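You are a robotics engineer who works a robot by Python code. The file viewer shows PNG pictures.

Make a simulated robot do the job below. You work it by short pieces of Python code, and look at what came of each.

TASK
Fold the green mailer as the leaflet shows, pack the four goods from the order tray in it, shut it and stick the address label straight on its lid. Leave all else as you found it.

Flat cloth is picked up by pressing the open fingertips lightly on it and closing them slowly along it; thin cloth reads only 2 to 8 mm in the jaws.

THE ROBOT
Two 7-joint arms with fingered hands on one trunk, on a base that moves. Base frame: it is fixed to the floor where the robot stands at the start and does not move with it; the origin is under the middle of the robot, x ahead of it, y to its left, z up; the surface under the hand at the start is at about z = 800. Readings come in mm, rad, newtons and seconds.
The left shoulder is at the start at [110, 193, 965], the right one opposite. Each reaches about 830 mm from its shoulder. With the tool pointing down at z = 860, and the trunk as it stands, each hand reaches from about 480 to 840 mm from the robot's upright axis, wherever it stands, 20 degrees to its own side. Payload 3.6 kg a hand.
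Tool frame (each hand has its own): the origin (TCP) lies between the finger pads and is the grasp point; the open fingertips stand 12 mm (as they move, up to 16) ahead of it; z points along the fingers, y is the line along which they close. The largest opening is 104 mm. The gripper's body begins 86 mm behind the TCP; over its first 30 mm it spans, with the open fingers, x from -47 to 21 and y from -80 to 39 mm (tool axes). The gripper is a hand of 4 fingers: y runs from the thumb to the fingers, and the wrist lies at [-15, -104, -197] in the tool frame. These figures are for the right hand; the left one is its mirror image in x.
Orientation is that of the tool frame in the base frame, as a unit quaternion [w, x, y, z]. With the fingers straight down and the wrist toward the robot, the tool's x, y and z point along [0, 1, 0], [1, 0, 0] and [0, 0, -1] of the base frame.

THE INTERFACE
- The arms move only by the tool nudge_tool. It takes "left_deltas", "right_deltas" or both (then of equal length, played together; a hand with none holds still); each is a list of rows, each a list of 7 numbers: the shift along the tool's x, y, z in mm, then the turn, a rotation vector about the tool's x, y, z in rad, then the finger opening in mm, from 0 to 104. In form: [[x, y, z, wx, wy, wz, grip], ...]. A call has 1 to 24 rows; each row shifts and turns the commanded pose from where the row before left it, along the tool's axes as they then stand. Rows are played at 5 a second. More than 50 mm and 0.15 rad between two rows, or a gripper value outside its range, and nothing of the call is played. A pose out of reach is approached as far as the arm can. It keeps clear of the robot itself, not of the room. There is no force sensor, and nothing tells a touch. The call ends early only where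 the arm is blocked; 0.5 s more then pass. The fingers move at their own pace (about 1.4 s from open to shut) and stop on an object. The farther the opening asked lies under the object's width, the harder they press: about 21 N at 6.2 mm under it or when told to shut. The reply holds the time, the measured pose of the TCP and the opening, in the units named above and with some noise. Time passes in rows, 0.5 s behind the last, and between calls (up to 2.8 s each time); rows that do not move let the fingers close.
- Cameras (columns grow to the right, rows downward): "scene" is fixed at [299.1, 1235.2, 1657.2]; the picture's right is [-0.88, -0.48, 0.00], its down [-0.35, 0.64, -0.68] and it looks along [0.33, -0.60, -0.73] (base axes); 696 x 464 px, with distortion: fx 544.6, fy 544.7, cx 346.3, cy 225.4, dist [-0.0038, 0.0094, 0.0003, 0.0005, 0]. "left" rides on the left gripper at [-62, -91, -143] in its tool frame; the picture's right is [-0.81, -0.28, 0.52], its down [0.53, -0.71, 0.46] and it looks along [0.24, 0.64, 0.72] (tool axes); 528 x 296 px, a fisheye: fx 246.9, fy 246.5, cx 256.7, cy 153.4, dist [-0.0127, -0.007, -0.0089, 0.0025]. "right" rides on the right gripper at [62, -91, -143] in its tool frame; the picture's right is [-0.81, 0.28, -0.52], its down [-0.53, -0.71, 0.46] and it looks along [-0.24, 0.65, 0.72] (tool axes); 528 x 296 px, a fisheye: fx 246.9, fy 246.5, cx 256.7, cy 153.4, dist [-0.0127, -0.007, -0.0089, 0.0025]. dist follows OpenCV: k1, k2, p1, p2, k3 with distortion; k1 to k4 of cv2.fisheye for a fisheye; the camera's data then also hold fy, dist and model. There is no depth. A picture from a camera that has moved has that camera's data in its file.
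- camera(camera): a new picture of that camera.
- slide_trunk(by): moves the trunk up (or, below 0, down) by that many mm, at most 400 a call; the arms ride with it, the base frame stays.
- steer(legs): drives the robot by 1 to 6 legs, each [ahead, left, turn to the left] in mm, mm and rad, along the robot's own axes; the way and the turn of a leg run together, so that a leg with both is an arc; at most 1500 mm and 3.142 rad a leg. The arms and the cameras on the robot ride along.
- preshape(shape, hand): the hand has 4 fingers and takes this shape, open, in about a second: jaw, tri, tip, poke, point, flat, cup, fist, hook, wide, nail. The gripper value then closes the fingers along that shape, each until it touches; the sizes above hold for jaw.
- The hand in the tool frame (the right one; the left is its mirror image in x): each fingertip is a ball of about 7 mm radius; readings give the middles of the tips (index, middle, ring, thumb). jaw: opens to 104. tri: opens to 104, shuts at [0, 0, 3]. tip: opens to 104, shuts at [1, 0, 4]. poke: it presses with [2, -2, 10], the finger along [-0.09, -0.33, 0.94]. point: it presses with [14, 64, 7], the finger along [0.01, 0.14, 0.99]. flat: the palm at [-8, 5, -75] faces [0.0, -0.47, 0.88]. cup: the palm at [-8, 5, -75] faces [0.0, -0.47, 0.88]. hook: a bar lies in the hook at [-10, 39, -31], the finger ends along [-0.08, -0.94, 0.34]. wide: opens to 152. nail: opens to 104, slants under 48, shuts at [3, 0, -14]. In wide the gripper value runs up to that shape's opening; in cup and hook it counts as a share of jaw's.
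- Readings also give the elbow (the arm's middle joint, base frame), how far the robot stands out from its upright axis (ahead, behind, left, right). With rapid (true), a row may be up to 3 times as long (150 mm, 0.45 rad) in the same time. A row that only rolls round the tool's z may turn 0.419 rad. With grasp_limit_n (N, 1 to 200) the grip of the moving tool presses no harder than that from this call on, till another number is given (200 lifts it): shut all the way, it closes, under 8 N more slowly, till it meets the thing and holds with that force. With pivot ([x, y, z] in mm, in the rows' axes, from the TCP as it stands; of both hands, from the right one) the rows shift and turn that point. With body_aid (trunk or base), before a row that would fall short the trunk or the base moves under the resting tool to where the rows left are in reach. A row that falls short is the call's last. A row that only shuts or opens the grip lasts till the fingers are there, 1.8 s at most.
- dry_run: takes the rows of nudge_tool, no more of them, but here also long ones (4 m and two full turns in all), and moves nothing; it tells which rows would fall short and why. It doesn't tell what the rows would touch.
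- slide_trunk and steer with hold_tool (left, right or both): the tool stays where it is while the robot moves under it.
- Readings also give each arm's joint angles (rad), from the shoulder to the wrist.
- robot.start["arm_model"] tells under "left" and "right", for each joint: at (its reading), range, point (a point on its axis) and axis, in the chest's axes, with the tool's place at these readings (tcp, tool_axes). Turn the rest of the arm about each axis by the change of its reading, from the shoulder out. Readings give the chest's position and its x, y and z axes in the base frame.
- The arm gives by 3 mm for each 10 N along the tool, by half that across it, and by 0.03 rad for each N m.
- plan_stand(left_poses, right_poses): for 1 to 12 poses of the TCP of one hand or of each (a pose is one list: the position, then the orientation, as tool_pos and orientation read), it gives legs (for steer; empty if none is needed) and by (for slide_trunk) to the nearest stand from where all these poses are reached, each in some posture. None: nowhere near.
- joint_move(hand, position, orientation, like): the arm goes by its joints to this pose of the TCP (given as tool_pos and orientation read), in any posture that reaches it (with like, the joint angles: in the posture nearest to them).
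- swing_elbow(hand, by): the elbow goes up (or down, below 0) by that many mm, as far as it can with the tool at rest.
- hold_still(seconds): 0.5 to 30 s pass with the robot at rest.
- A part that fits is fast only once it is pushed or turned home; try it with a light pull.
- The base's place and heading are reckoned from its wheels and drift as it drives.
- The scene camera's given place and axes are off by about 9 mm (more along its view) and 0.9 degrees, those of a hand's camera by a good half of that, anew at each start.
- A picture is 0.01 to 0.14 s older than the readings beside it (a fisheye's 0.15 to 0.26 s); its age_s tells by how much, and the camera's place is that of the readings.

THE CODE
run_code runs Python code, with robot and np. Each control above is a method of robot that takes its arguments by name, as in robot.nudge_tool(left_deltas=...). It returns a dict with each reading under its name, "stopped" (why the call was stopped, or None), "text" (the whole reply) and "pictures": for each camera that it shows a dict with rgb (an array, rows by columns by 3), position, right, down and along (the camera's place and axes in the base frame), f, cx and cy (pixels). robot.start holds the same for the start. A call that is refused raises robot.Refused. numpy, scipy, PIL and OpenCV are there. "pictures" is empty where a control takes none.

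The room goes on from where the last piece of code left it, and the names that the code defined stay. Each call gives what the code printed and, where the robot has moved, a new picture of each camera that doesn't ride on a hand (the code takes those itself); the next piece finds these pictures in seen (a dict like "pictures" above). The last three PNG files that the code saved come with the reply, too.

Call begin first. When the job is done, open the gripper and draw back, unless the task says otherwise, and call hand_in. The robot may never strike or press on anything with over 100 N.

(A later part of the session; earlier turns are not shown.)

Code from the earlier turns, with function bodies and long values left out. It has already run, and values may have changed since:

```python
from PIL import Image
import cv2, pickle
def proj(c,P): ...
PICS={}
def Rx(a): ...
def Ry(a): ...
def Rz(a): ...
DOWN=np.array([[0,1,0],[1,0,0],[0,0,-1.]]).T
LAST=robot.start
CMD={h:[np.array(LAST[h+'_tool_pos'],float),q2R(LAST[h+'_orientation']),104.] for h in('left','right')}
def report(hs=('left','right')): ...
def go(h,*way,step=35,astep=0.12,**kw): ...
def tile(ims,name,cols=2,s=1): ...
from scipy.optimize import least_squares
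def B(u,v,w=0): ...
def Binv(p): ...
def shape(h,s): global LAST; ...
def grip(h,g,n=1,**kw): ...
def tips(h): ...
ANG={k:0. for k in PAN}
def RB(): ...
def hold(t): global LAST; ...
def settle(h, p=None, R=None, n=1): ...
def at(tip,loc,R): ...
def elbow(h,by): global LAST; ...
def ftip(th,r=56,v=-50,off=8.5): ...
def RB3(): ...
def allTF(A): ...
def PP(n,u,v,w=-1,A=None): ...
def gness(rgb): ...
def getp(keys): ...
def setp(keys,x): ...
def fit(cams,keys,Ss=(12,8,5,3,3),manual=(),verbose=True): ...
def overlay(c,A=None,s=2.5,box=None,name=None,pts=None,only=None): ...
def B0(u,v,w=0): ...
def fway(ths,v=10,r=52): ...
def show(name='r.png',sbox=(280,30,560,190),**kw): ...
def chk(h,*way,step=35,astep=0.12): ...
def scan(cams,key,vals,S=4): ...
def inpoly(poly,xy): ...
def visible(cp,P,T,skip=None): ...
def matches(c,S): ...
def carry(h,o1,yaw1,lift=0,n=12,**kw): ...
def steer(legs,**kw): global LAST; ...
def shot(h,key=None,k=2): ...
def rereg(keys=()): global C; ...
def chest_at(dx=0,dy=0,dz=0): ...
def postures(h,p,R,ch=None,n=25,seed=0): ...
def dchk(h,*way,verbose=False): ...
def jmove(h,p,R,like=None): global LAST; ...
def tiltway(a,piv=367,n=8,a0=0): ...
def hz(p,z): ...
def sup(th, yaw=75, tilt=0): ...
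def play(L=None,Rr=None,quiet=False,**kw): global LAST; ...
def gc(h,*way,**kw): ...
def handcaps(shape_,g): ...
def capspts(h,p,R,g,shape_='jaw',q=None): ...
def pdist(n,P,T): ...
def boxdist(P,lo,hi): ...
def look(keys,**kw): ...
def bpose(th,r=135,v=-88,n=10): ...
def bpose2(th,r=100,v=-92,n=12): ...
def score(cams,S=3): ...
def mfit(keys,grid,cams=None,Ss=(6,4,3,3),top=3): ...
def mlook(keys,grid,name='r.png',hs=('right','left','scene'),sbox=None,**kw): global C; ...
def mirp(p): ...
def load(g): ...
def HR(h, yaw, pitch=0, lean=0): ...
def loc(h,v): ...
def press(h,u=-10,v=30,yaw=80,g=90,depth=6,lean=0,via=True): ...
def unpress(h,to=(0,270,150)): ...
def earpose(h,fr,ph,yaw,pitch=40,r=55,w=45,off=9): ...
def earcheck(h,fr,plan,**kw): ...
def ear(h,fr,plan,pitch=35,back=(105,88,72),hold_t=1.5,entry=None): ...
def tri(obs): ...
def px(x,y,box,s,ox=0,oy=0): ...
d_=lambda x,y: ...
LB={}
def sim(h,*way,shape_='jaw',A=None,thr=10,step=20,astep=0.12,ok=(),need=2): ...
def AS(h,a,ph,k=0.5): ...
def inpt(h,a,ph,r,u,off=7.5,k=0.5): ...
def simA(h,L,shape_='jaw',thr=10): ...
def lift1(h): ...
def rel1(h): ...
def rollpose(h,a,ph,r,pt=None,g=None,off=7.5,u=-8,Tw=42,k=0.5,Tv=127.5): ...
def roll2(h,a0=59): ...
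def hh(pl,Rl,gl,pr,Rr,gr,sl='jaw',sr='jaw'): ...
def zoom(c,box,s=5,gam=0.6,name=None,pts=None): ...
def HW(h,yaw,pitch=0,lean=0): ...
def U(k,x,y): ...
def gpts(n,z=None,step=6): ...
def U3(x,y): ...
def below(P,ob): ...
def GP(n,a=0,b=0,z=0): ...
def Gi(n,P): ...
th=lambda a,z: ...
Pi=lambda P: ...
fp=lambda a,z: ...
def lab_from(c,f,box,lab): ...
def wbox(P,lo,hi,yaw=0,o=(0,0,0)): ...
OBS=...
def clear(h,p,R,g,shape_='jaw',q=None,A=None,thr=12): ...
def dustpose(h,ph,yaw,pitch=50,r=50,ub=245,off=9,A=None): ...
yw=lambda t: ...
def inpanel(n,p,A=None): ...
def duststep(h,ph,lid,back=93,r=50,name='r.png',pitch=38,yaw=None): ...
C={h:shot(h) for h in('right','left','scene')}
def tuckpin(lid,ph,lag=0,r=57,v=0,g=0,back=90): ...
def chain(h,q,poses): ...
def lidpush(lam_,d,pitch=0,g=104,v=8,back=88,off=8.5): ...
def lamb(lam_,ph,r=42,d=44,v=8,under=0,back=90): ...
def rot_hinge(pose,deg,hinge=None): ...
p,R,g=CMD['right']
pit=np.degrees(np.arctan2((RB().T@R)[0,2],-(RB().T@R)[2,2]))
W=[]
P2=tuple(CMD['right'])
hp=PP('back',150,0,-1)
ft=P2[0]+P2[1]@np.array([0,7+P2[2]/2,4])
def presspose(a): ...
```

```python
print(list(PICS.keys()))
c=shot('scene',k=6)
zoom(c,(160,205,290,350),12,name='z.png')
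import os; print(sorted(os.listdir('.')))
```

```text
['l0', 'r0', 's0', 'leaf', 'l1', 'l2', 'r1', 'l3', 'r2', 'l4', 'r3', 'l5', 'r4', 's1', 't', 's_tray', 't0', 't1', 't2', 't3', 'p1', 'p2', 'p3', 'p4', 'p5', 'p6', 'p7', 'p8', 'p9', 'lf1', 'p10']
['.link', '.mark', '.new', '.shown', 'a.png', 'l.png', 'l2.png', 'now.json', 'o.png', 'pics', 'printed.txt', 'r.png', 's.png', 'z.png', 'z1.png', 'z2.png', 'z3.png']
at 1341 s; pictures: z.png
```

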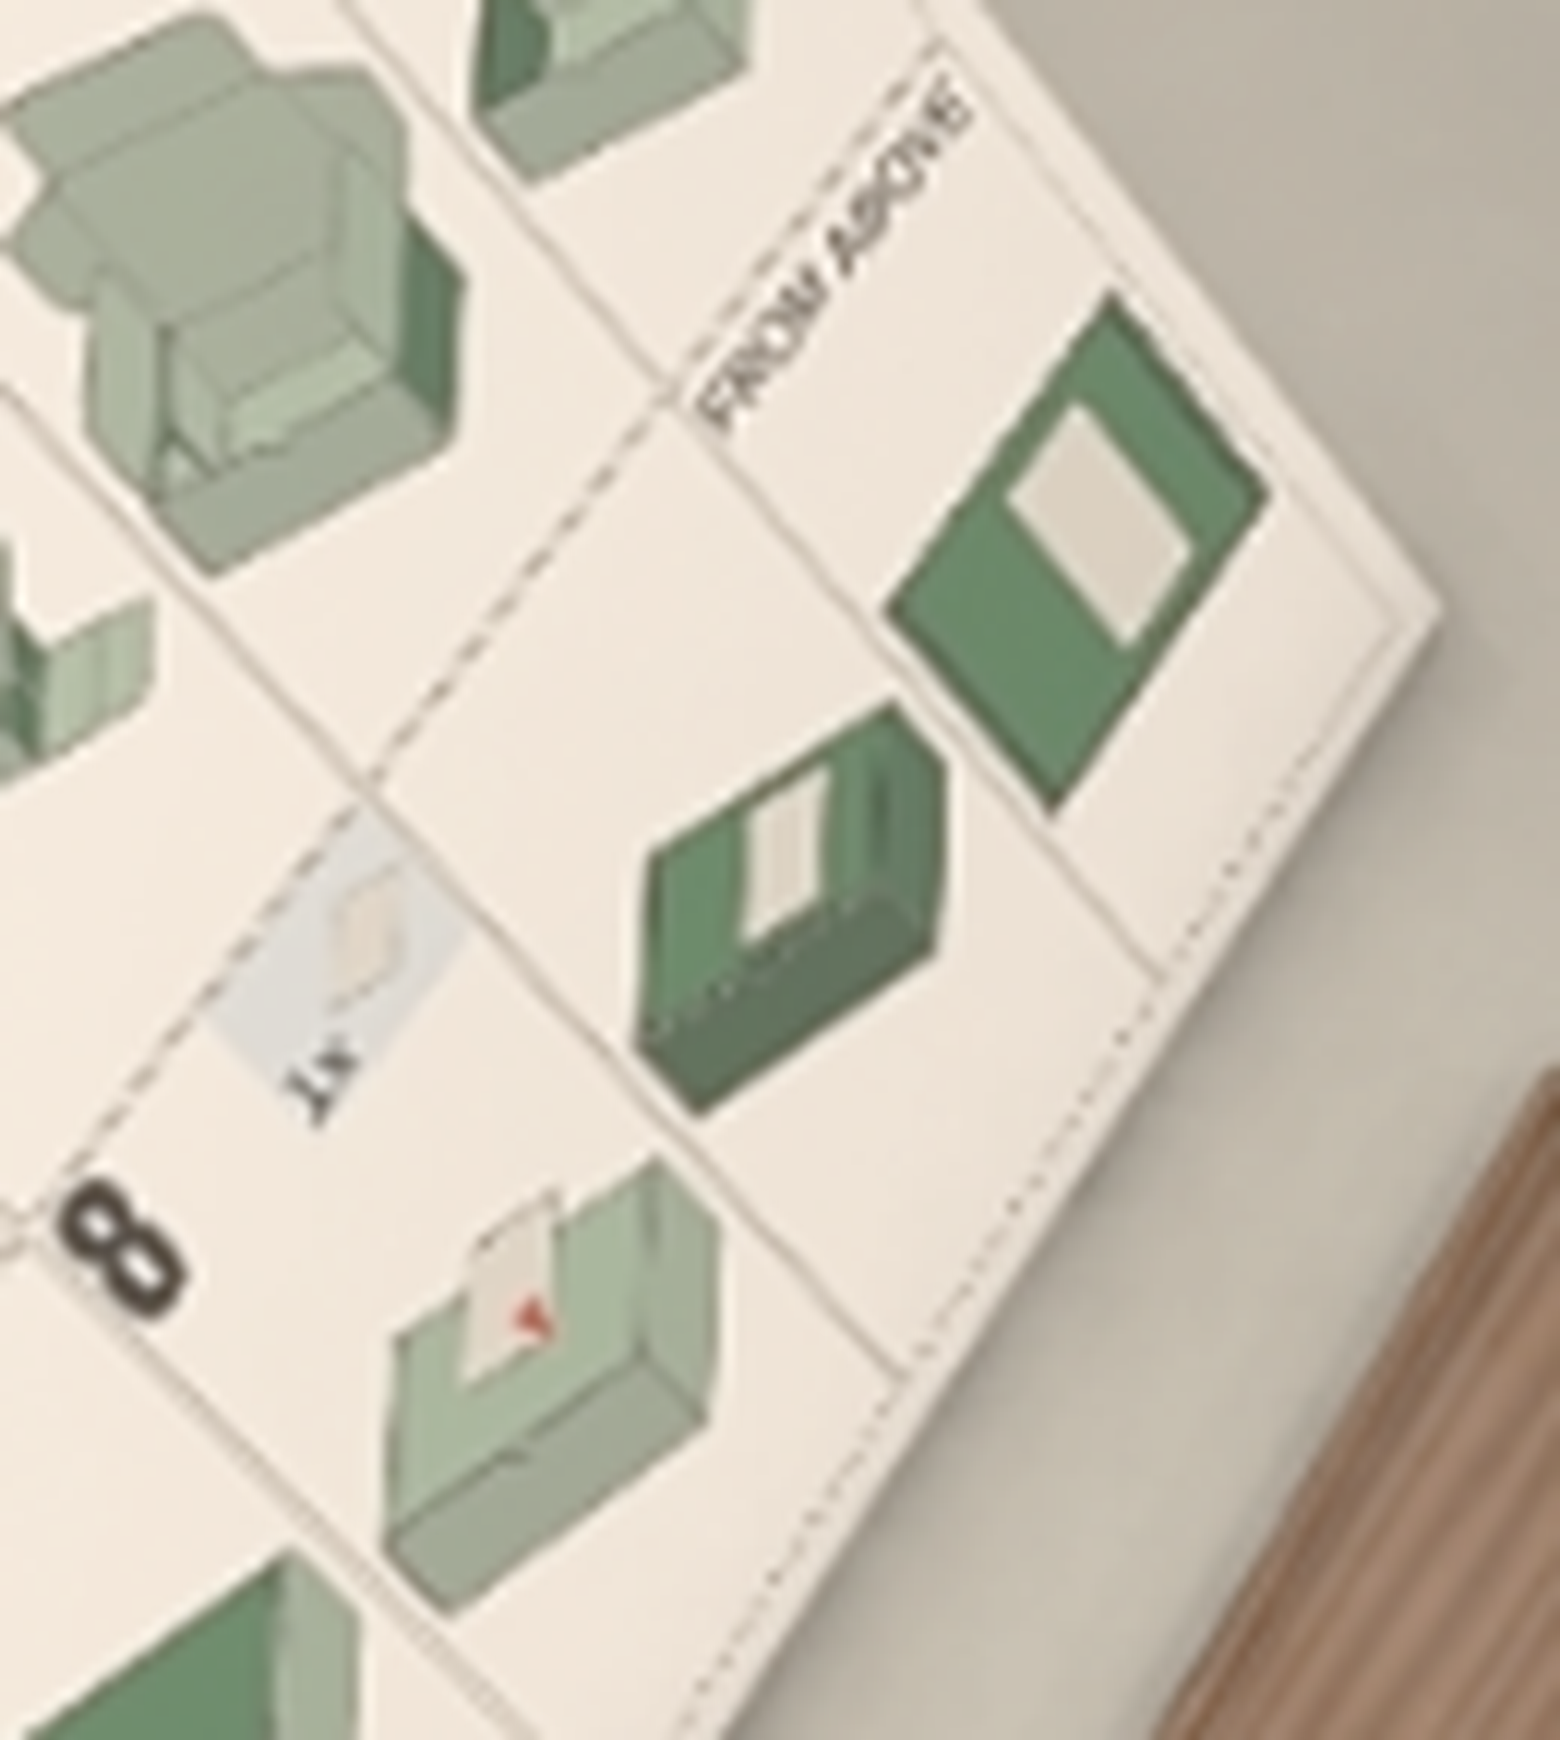

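```python
ANG.update(tuck=90,dustL=92,dustR=94)
wl=[(np.array([640,470,950.]),HW('left',10,15),60)]; sim('left',*wl); gc('left',*wl)
wr=[(np.array([650,250,975.]),HW('right',35,20),60)]; sim('right',*wr); print(hh(*wl[0],*wr[0])); gc('right',*wr); hold(0.6)
C={h:shot(h,k=3) for h in('right','left','scene')}
print(LB)
P=np.array([LB[k] for k in LB])
tile([overlay(c,s=3 if h=='scene' else 1.8,box=(260,90,520,230) if h=='scene' else None,pts=P) for h,c in C.items()],'r.png',2)
```

```text
left clear {}
left pos [638.2 471.1 953.1] err [-1.8  1.1  3.1] rot err [-0.25 -0.07  0.07] w 60.9 J [ 1.61  0.93 -0.95  1.96  0.67 -1.26  0.89] elb [ 333.  742. 1042.]
right clear {}
(163, 'f0', 'f0')
right pos [651.7 248.7 972.7] err [ 1.7 -1.3 -2.3] rot err [ 0.12  0.16 -0.39] w 59.7 J [ 1.74  0.53 -1.01  1.55  1.1  -0.92  0.14] elb [ 299.  -20. 1035.]
{'FR': array([816.7 , 372.26, 877.2 ]), 'FL': array([811.35, 449.7 , 877.64]), 'NR': array([701.79, 364.31, 876.54]), 'NL': array([699.41, 437.68, 872.08]), 'dNL': array([728.47, 462.4 , 801.7 ]), 'dNR': array([729.98, 346.72, 812.23]), 'dFL': array([837.63, 469.87, 872.  ]), 'dFR': array([845.28, 353.25, 874.  ])}
at 1346 s; pictures: scene, r.png
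```

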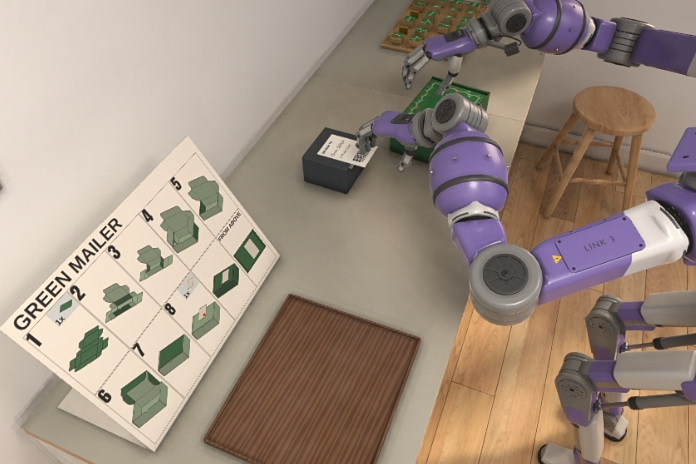

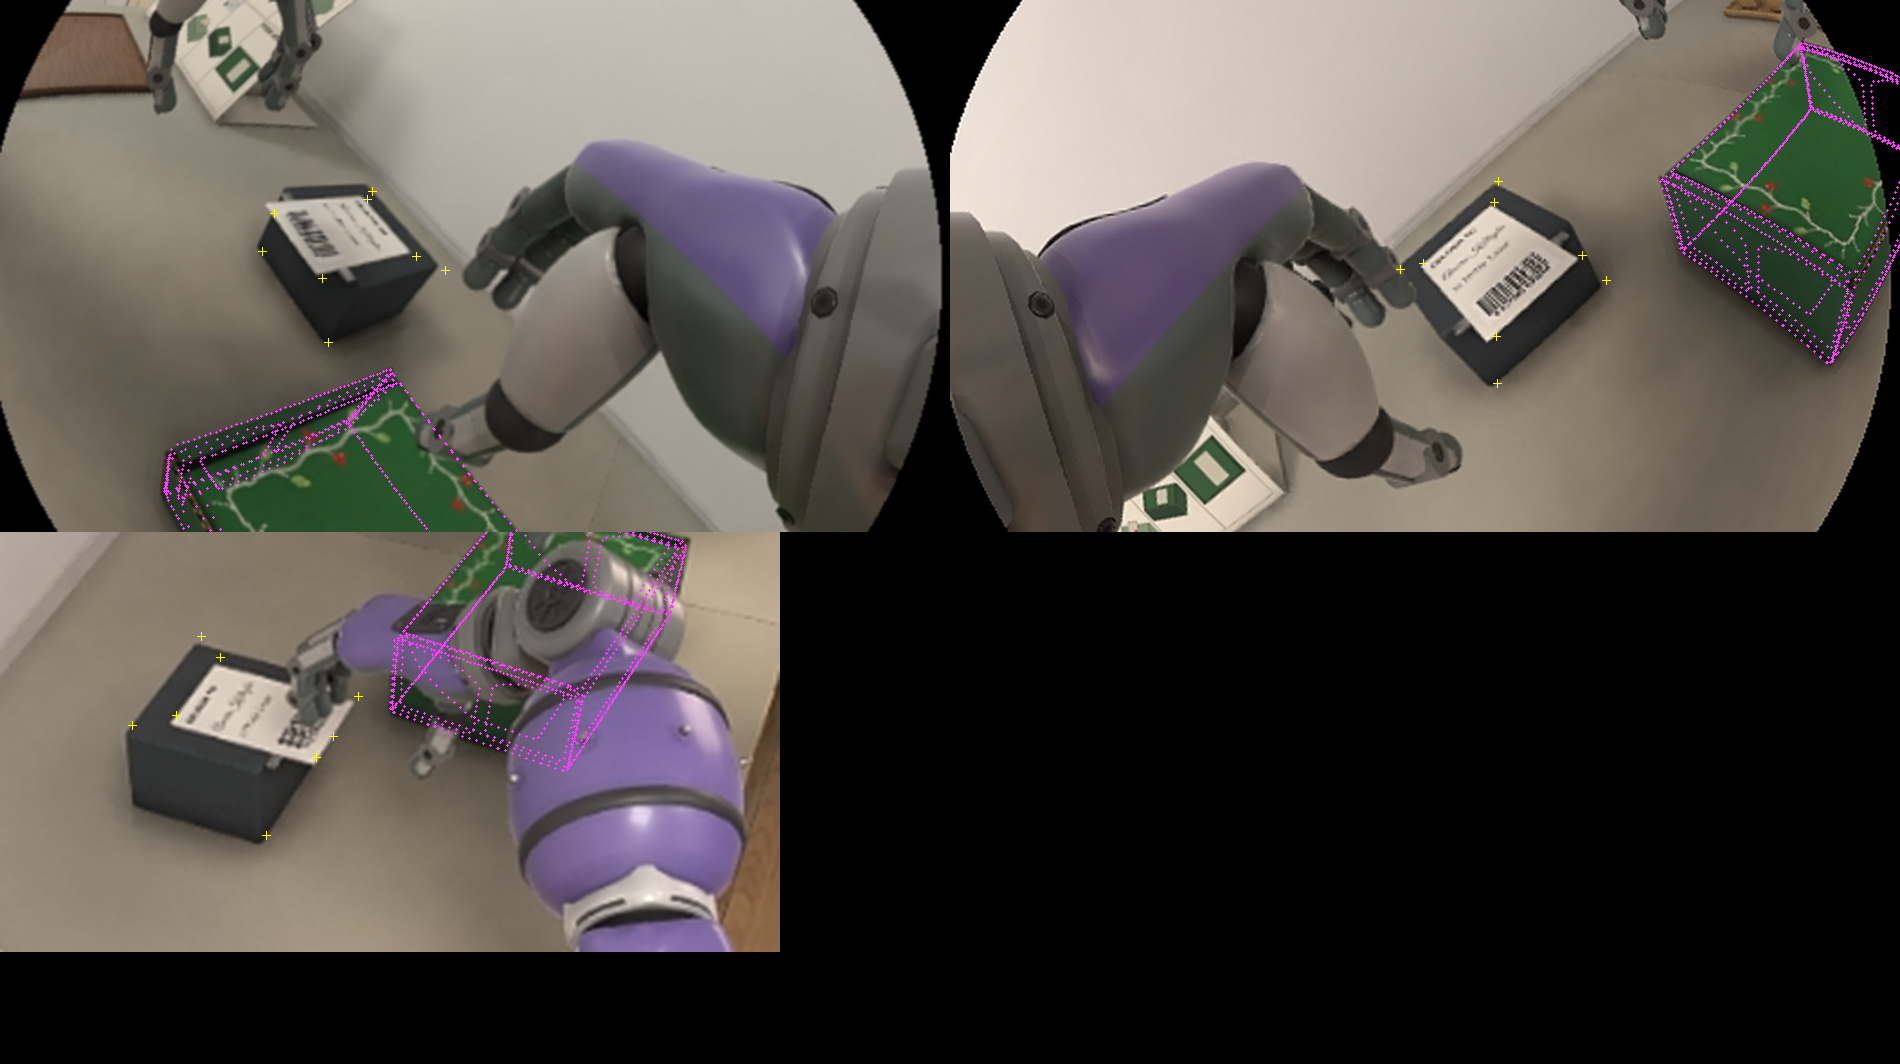

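```python
from scipy.ndimage import map_coordinates, gaussian_filter
LAB=dict(x=757.,y=410.,z=875.,yaw=4.,pitch=0.,roll=0.,L=114.,W=76.)
def labR(l): return Rz(l['yaw'])@Ry(l['pitch'])@Rx(l['roll'])
def labP(l,ab): return np.array([l['x'],l['y'],l['z']])+np.c_[np.asarray(ab,float)*[l['L']/2,l['W']/2],np.zeros(len(ab))]@labR(l).T
CN=np.array([(1,-1),(1,1),(-1,1),(-1,-1)],float)
def labsamples(n=14):
    S=[];N=[]
    for i in range(4):
        a,b=CN[i],CN[(i+1)%4]
        for t in np.linspace(0.06,0.94,n): S.append(a+(b-a)*t); N.append(np.r_[(b-a)/2])
    return np.array(S),np.array(N)
def labmatch(c,l,S,thr=12,mask=None):
    g=gaussian_filter(np.asarray(c['rgb'],float)[...,[0,2]].mean(2),0.5); ab,T=labsamples()
    uv=proj(c,labP(l,ab)); tt=proj(c,labP(l,ab+T*0.02))-uv; tt/=np.linalg.norm(tt,axis=1)[:,None]; nn=np.c_[tt[:,1],-tt[:,0]]
    cen=proj(c,labP(l,[(0,0)]))[0]; nn*=np.sign(((uv-cen)*nn).sum(1))[:,None]
    s=np.arange(-S,S+.01,.25); out=[]
    for i in range(len(ab)):
        if mask is not None and not mask(ab[i]): continue
        q=uv[i]+s[:,None]*nn[i]
        f=lambda d:map_coordinates(g,[q[:,1]+d*nn[i,1],q[:,0]+d*nn[i,0]],order=1,mode='nearest')
        d=f(-0.8)-f(0.8); ins=f(-1.5); d=np.where(ins>LABMIN,d,0); j=d.argmax()
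        if d[j]>thr and 0<j<len(s)-1: out.append((ab[i],q[j],nn[i]))
    return [np.array(v) for v in zip(*out)] if out else None
LABMIN=130
def labfit(cams,keys,Ss=(8,5,3,2),l=None,mask=None):
    l=LAB if l is None else l
    for S in Ss:
        M=[(c,labmatch(c,l,S,mask=mask)) for c in cams]; M=[m for m in M if m[1] is not None]; x0=np.array([l[k] for k in keys])
        def rs(x):
            l.update(zip(keys,map(float,x))); return np.concatenate([(x-x0)/20]+[((proj(c,labP(l,m[0]))-m[1])*m[2]).sum(1) for c,m in M])
        s=least_squares(rs,x0,loss='cauchy',f_scale=max(0.5,S/4)); r=rs(s.x)[len(keys):]
    print({k:round(v,1) for k,v in l.items()},'med',np.median(np.abs(r)).round(2),[len(m[0]) for c,m in M])
def labshow(cams,l=None,name='z.png',pad=45,size=620):
    l=LAB if l is None else l; ims=[]
    for c in cams:
        uv=proj(c,labP(l,CN)); m=uv.mean(0); h=int(np.abs(uv-m).max()+pad/2); box=(int(m[0])-h,int(m[1])-h,int(m[0])+h,int(m[1])+h); s=size/(2*h)
        im=np.array(Image.fromarray(np.asarray(c['rgb']).astype(np.uint8)).crop(box).resize((size,size),Image.LANCZOS))
        for q in (proj(c,labP(l,np.r_[labsamples(7)[0],CN]))-box[:2]+0.5)*s-0.5: cv2.circle(im,(int(round(q[0])),int(round(q[1]))),2,(255,0,0),-1)
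        ims.append(im)
    tile(ims,name,3)
labfit([C['left'],C['right']],['x','y','z','yaw'])
labfit([C['left'],C['right']],['x','y','z','yaw','pitch','roll','L','W'],Ss=(3,2))
labshow(list(C.values())); print(labP(LAB,CN))
```

```text
{'x': 753.4, 'y': 410.5, 'z': 878.0, 'yaw': 4.3, 'pitch': 0.0, 'roll': 0.0, 'L': 114.0, 'W': 76.0} med 0.28 [56, 56]
{'x': 754.5, 'y': 410.5, 'z': 877.8, 'yaw': 4.3, 'pitch': -0.6, 'roll': 0.3, 'L': 114.6, 'W': 76.8} med 0.24 [56, 56]
[[814.5  376.52 878.27]
 [808.76 453.14 878.61]
 [694.48 444.57 877.35]
 [700.23 367.96 877.01]]
at 1346 s; pictures: z.png
```

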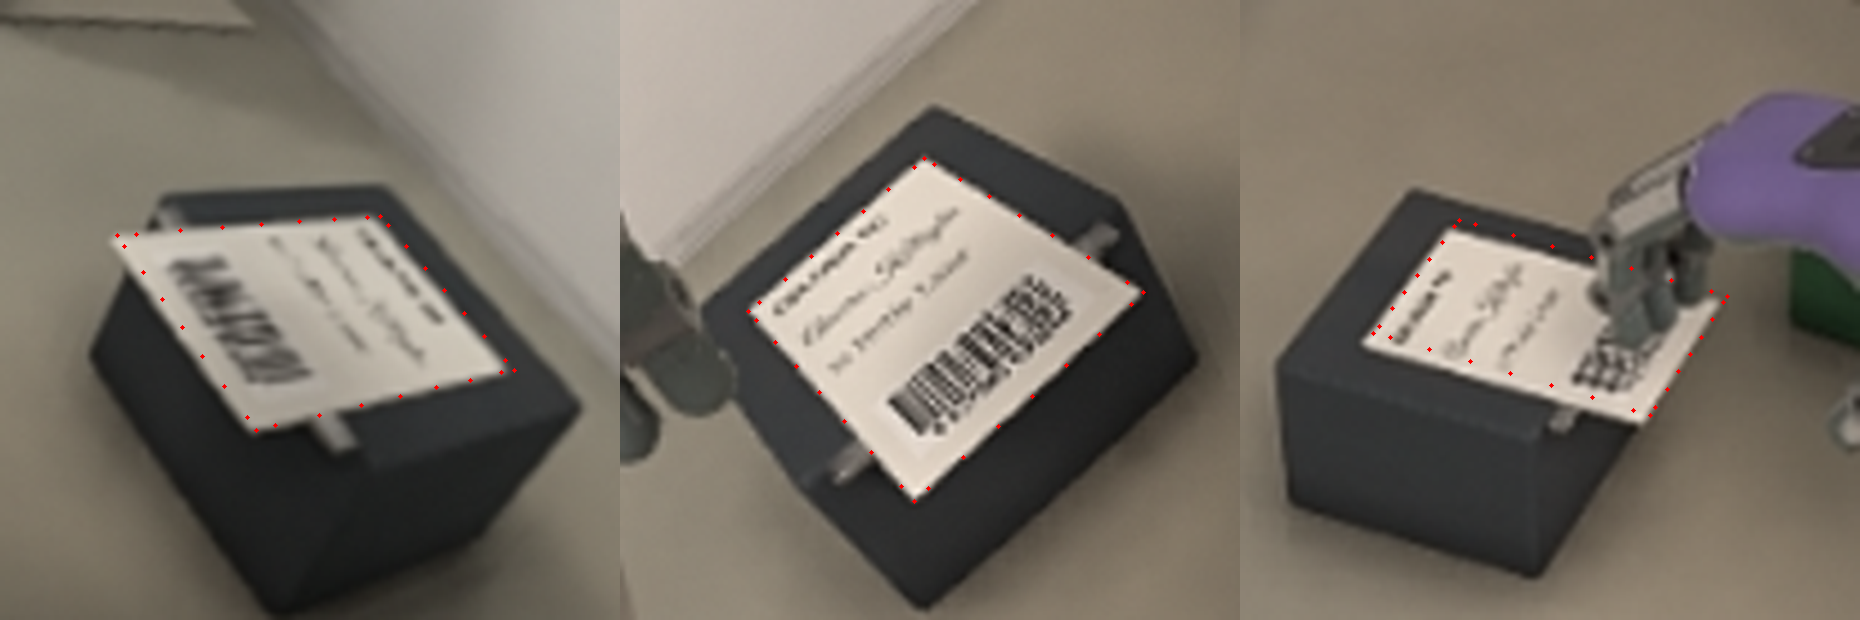

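```python
LAB0=dict(LAB); ne=labP(LAB,[(-1,0)])[0]; ax=Rz(LAB['yaw'])[:,0]; print(ne)
OBS['disp']=((28,-62,-80),(150,62,-1),LAB['yaw'],tuple(ne)); OBS['label']=((0,-39,-0.5),(115,39,0.5),LAB['yaw'],tuple(ne))
Rg=Rz(LAB['yaw'])@Ry(-62)@DOWN; pg=ne+ax*12.3+[0,0,1.4]
shape('left','tri'); grip('left',32); hold(0.7)
w=[(pg-ax*75+[0,15,55],Rz(LAB['yaw'])@Ry(-45)@DOWN,32),(pg-ax*45,Rg,32),(pg,Rg,32)]
sim('left',*w,thr=40); print(dchk('left',*w,(pg-ax*30+[0,0,80],Rg),(B(-36,-19.5,150),HR('left',0,64)),(B(-36,-19.5,115),HR('left',0,66))))
gc('left',*w[:2]); settle('left'); report(['left']); hold(0.5)
C={h:shot(h,k=3) for h in('right','left','scene')}
labfit([C['left'],C['right']],['x','y','z','yaw'],Ss=(5,3,2)); show('r.png',(260,90,520,230),pts=labP(LAB,CN))
```

```text
[697.36 406.27 877.18]
left clear {('label', 't0'): (11, 10), ('label', 't1'): (11, 10), ('label', 'tt'): (11, 11), ('label', 't2'): (13, 10), ('disp', 't0'): (13, 11), ('disp', 't1'): (13, 11), ('disp', 't2'): (15, 11), ('disp', 'tt'): (16, 11), ('label', 'th'): (16, 11), ('label', 'f1'): (25, 10), ('label', 'f0'): (25, 10), ('label', 'f2'): (26, 10), ('sideL', 'cam'): (26, 11), ('front', 'cam'): (28, 11), ('earFL', 'cam'): (28, 11), ('disp', 'f1'): (28, 11), ('disp', 'f0'): (28, 11), ('spineL', 'cam'): (29, 11), ('disp', 'f2'): (30, 11), ('table', 'fore'): (31, 8), ('innerL', 'cam'): (35, 11), ('disp', 'th'): (37, 11), ('lid', 'cam'): (38, 11)}
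True
left pos [662.3 406.8 877.8] err [-2.45  2.98 -0.78] rot err [-0.12 -0.14  0.18] w 28.7 J [ 1.26  0.6  -1.25  1.74 -0.9  -1.3   1.72] elb [312. 660. 926.]
left pos [664.1 402.  878.4] err [-0.65 -1.82 -0.18] rot err [-0.1   0.08 -0.19] w 28.7 J [ 1.26  0.59 -1.25  1.74 -0.9  -1.29  1.72] elb [317. 661. 925.]
{'x': 753.5, 'y': 409.9, 'z': 877.7, 'yaw': 4.2, 'pitch': -0.6, 'roll': 0.3, 'L': 114.6, 'W': 76.8} med 0.22 [24, 46]
at 1353 s; pictures: scene, r.png
```

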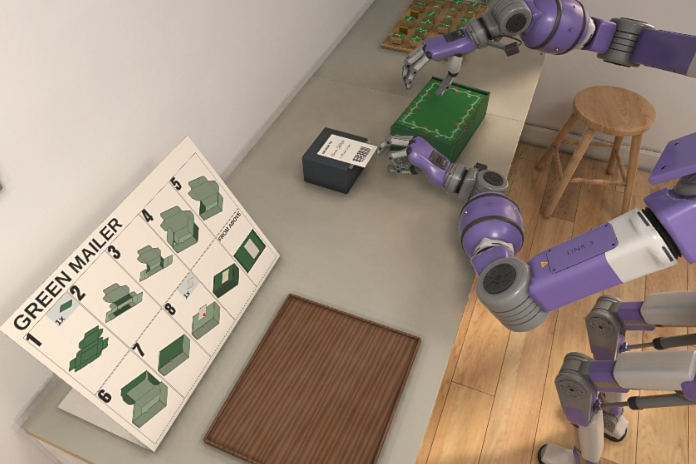

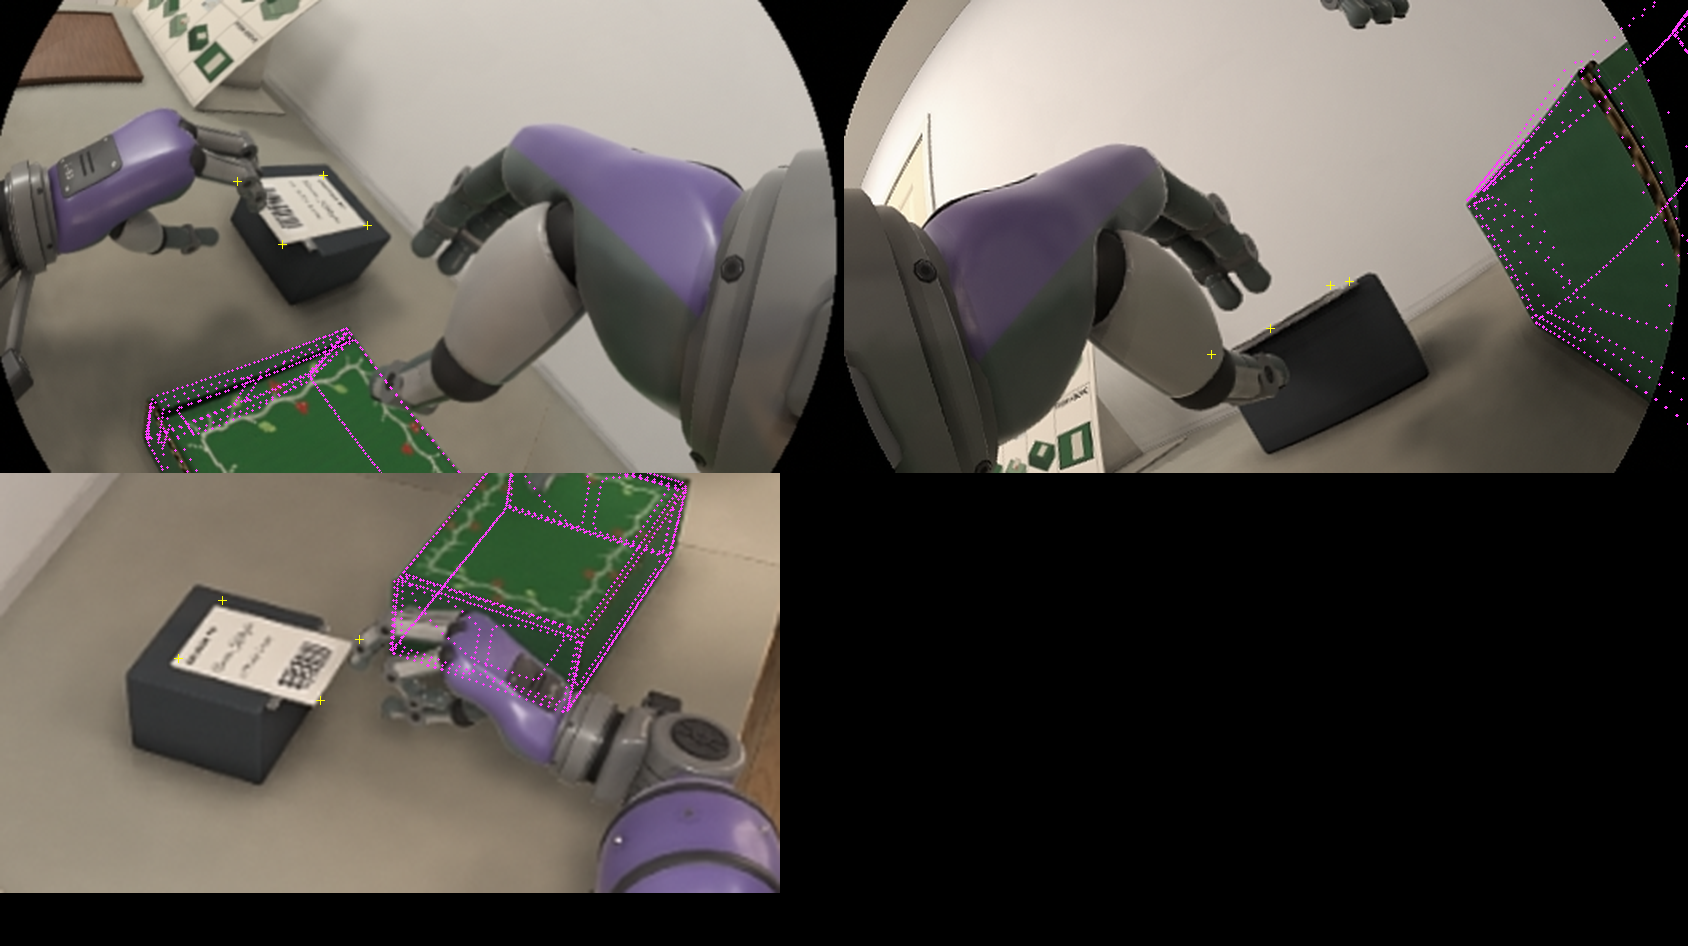

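```python
LAB.update(LAB0)
go('left',(pg+[0,1,0],Rg,32),step=10); hold(0.5)
C={h:shot(h,k=2) for h in('right','left','scene')}
T=tips('left'); print((T-ne)@Rz(LAB['yaw']))
tile([zoom(C['right'],(80,60,260,200),5),zoom(C['left'],(180,130,360,270),5),zoom(C['scene'],(290,110,410,205),7.5)],'z.png',2)
```

```text
left pos [710.3 405.1 879.7] err [ 0.68 -3.09  1.12] rot err [-0.15 -0.06 -0.41] w 28.7 J [ 1.33  0.55 -1.25  1.56 -0.87 -1.18  1.78] elb [335. 646. 935.]
[[ 26.59 -11.28  20.27]
 [ 26.69   6.92  21.03]
 [-39.25  22.7   21.51]
 [  3.65  -2.03 -20.75]]
at 1355 s; pictures: scene, z.png
```

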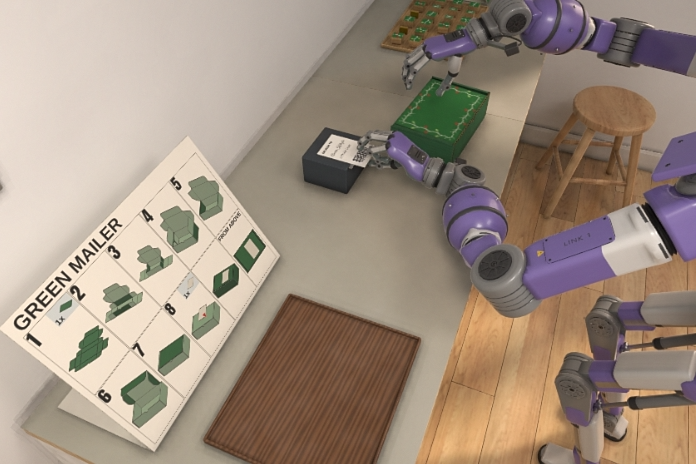

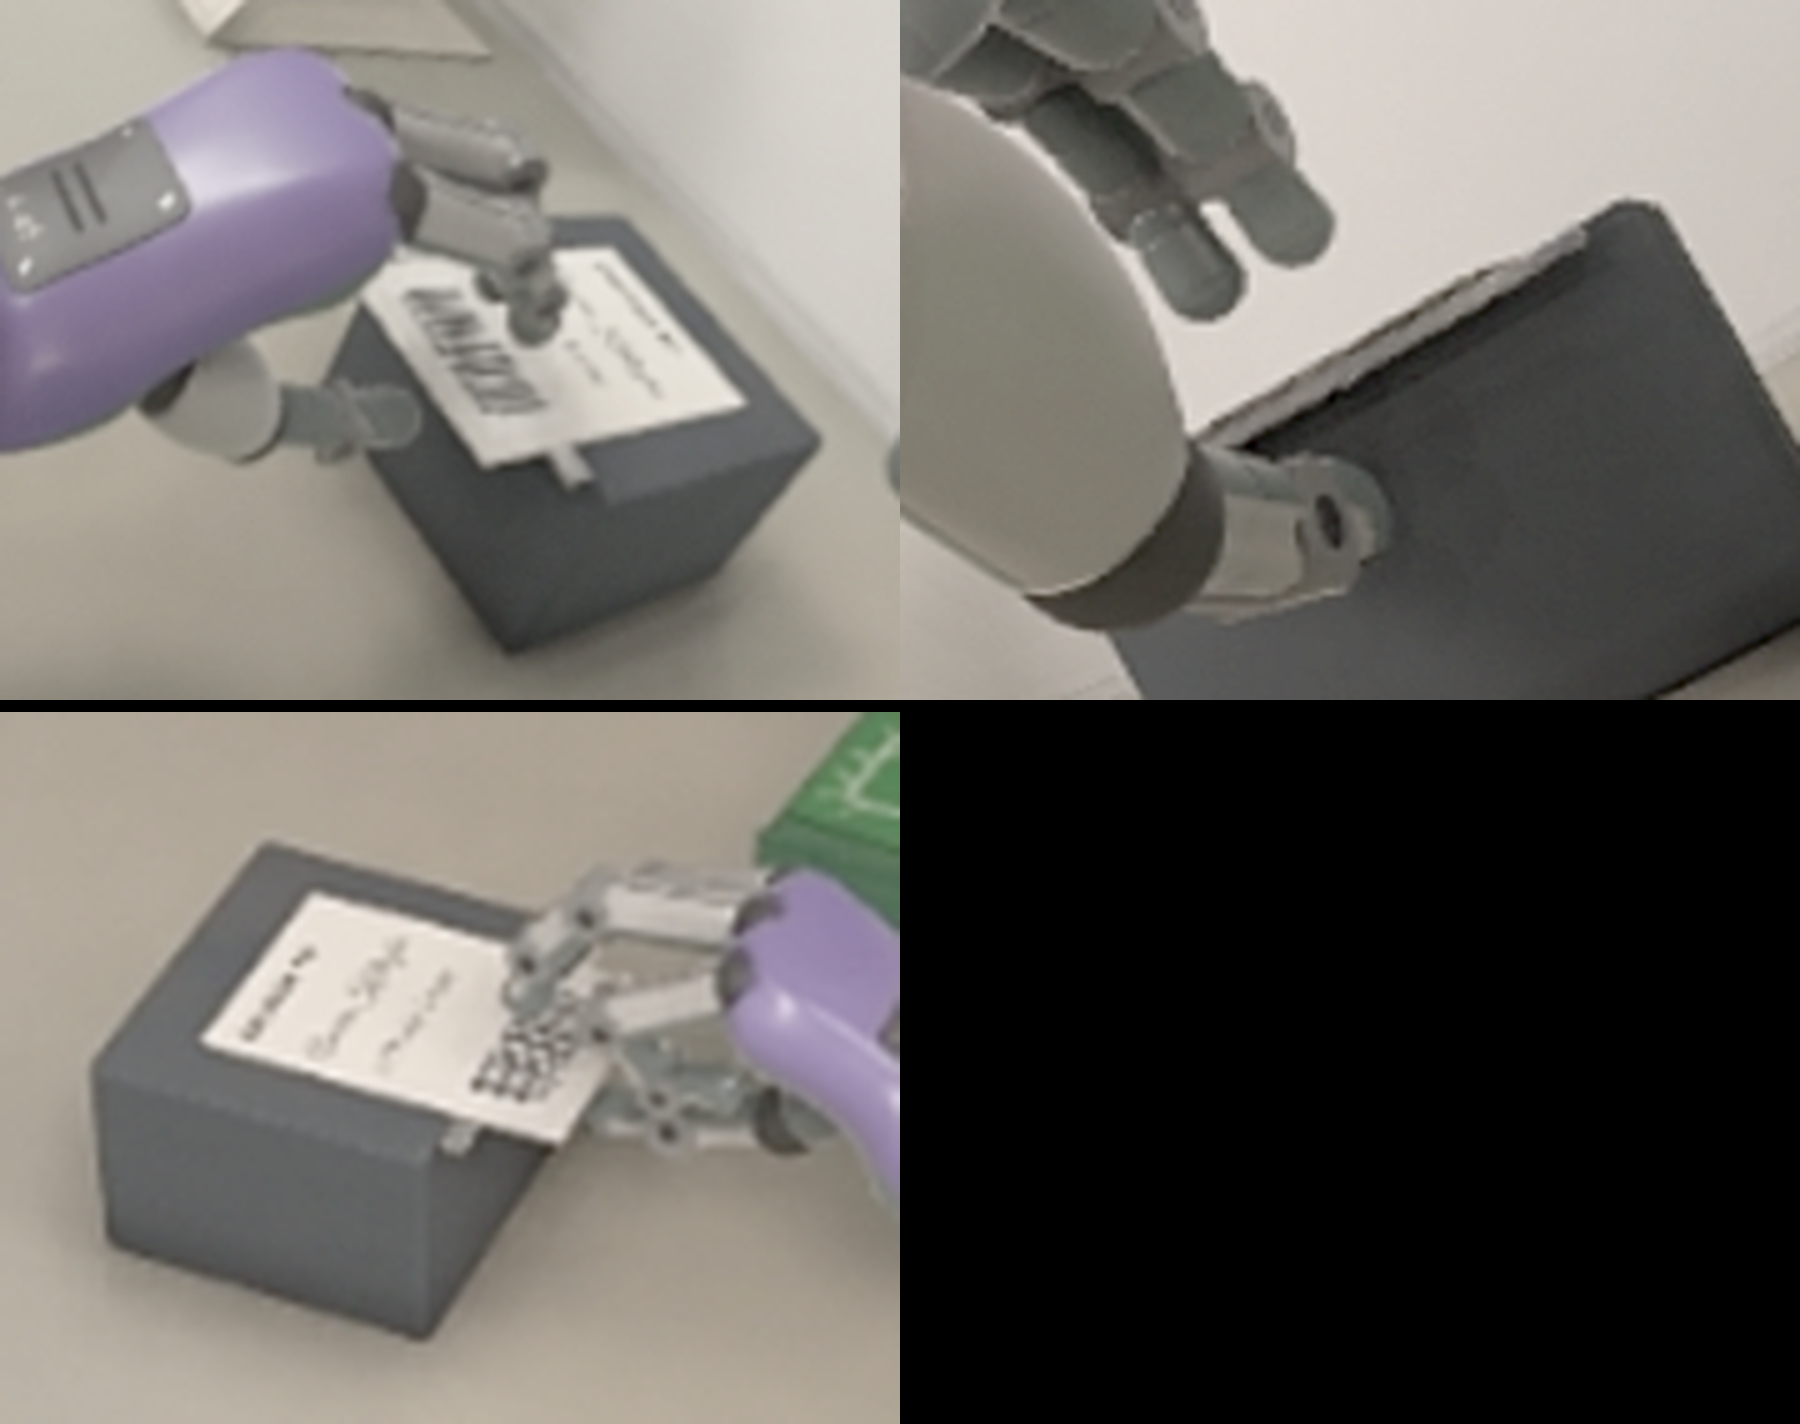

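```python
go('left',(CMD['left'][0]+[0,2,0],None),quiet=True)
grip('left',0,grasp_limit_n=7); hold(1.2)
print(LAST['left_width'],(tips('left')-ne)@Rz(LAB['yaw'])); report(['left'])
C={h:shot(h,k=2) for h in('right','left','scene')}
tile([zoom(C['right'],(80,60,260,200),5),zoom(C['left'],(180,130,360,270),5),zoom(C['scene'],(290,110,410,205),7.5)],'z.png',2)
```

```text
0.0 [[ 18.77  -7.8    5.91]
 [ 19.25  10.4    6.78]
 [-47.37  26.97  28.29]
 [ 11.33   2.    -4.76]]
left pos [709.4 408.7 880.1] err [-0.22 -1.49  1.52] rot err [-0.19 -0.32 -0.34] w 0.0 J [ 1.33  0.56 -1.24  1.56 -0.88 -1.18  1.78] elb [331. 646. 933.]
at 1358 s; pictures: scene, z.png
```

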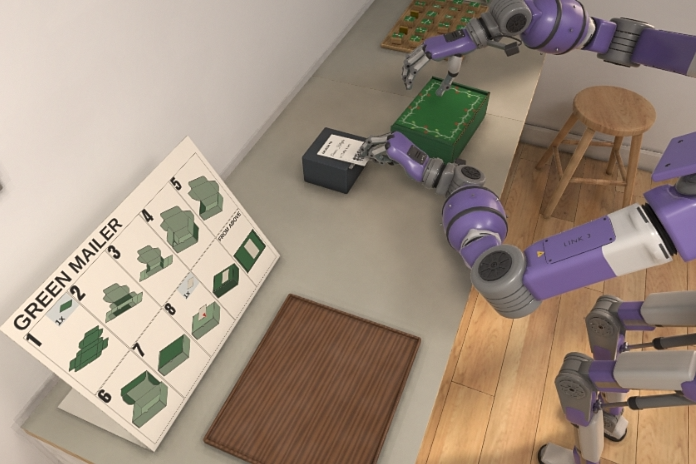

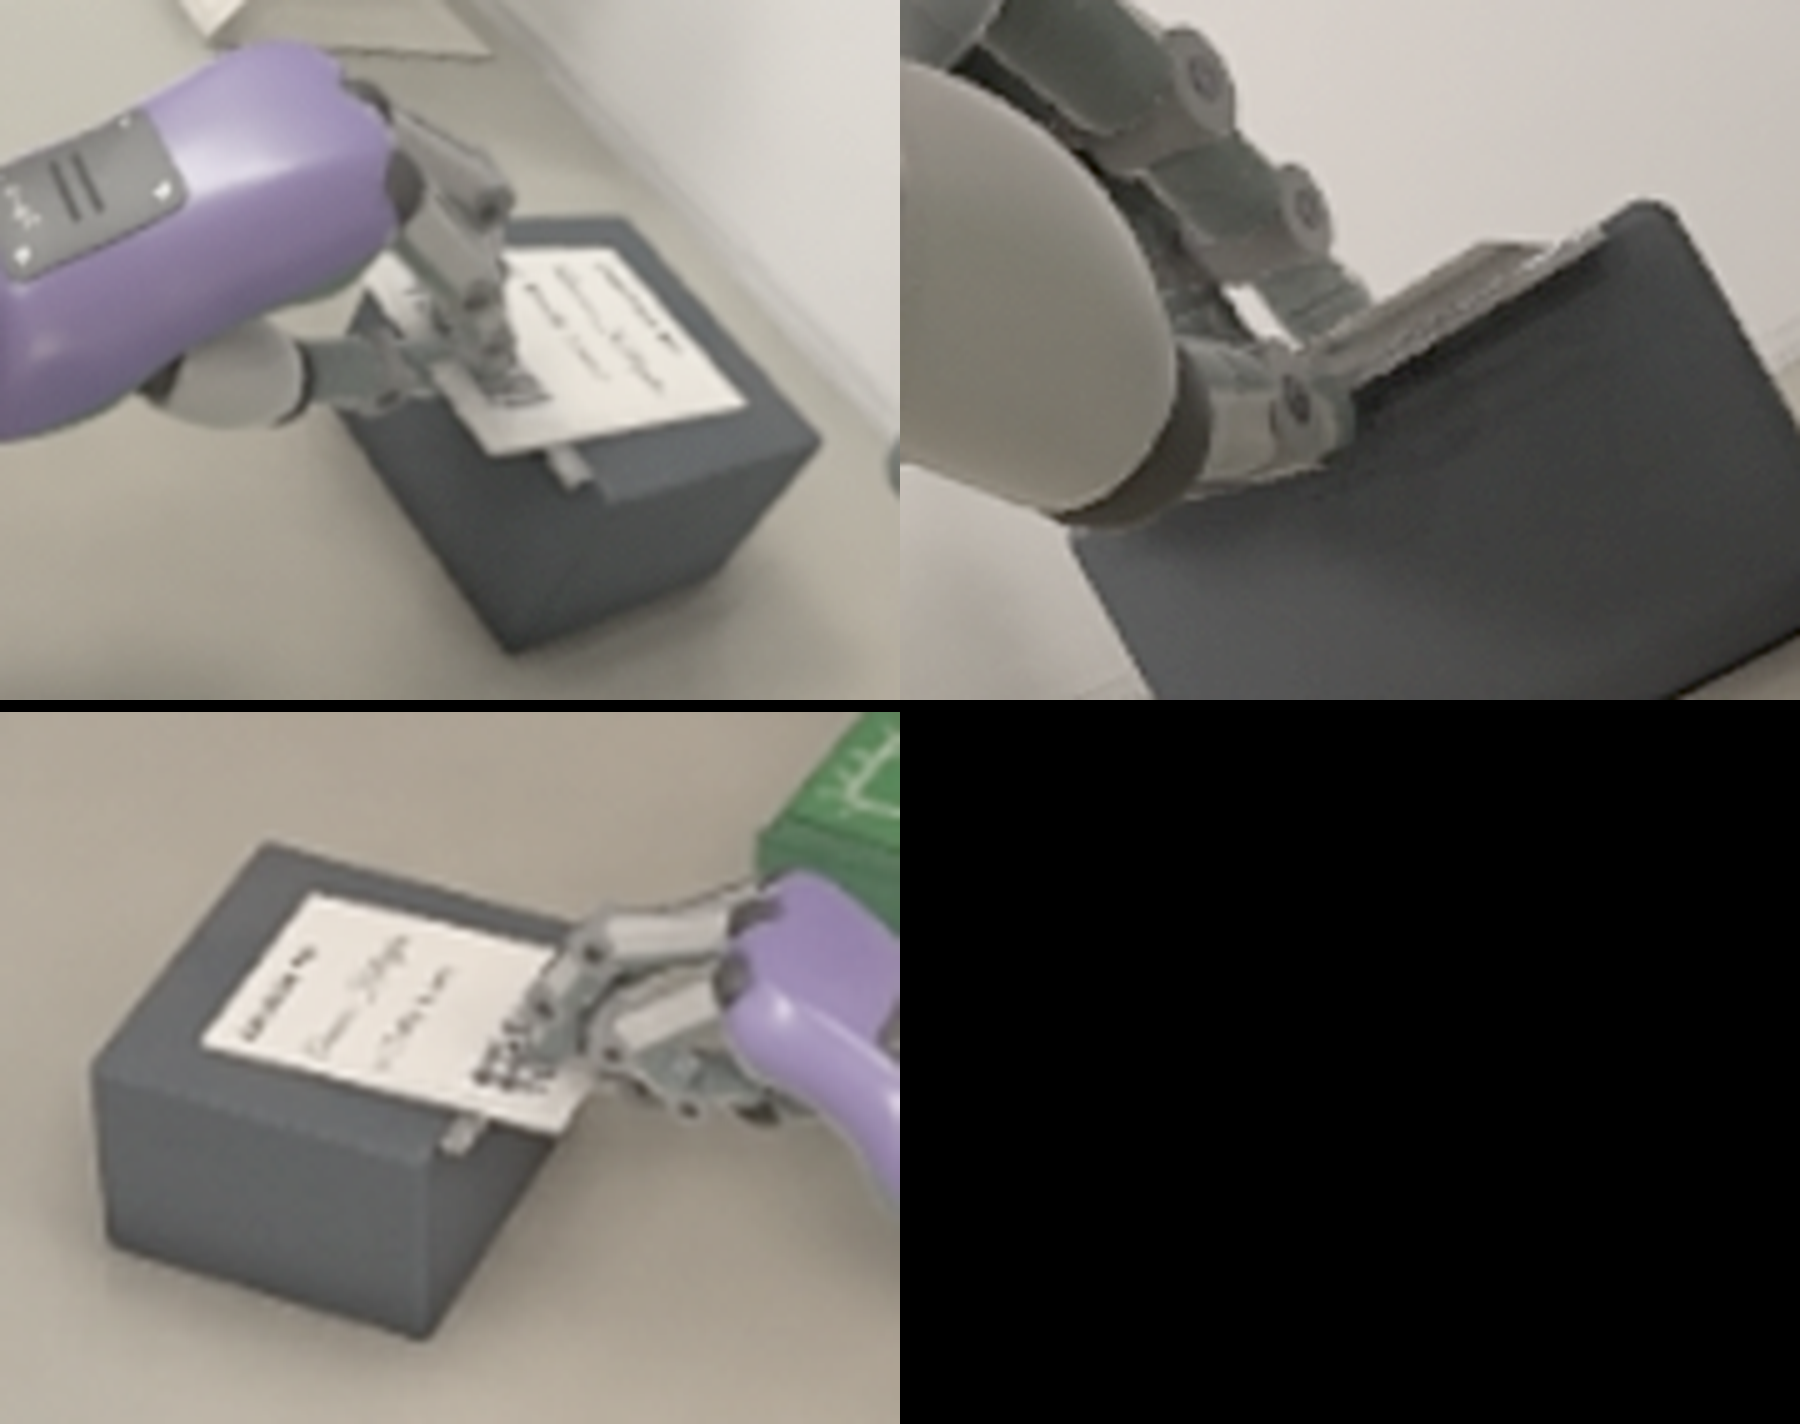

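```python
grip('left',0,grasp_limit_n=14); hold(0.5)
p=CMD['left'][0].copy()
go('left',(p+ax*1+[0,0,14],None),(p+ax*3+[0,0,30],None),step=4); hold(0.6)
print(LAST['left_width'],LAST['left_fingertips'])
C={h:shot(h,k=2) for h in('right','left','scene')}
tile([zoom(C['right'],(80,50,260,190),5),zoom(C['left'],(180,130,360,270),5),zoom(C['scene'],(290,100,410,195),7.5)],'z.png',2)
```

```text
left pos [713.  409.  909.7] err [ 0.39 -1.41  1.12] rot err [-0.05 -0.1  -0.25] w 0.0 J [ 1.36  0.57 -1.21  1.62 -0.82 -1.18  1.71] elb [334. 653. 943.]
0.0 [[-8.6, 5.0, 3.0], [10.6, 6.3, 2.5], [25.6, -4.5, -65.5], [1.3, -5.0, 2.5]]
at 1362 s; pictures: scene, z.png
```

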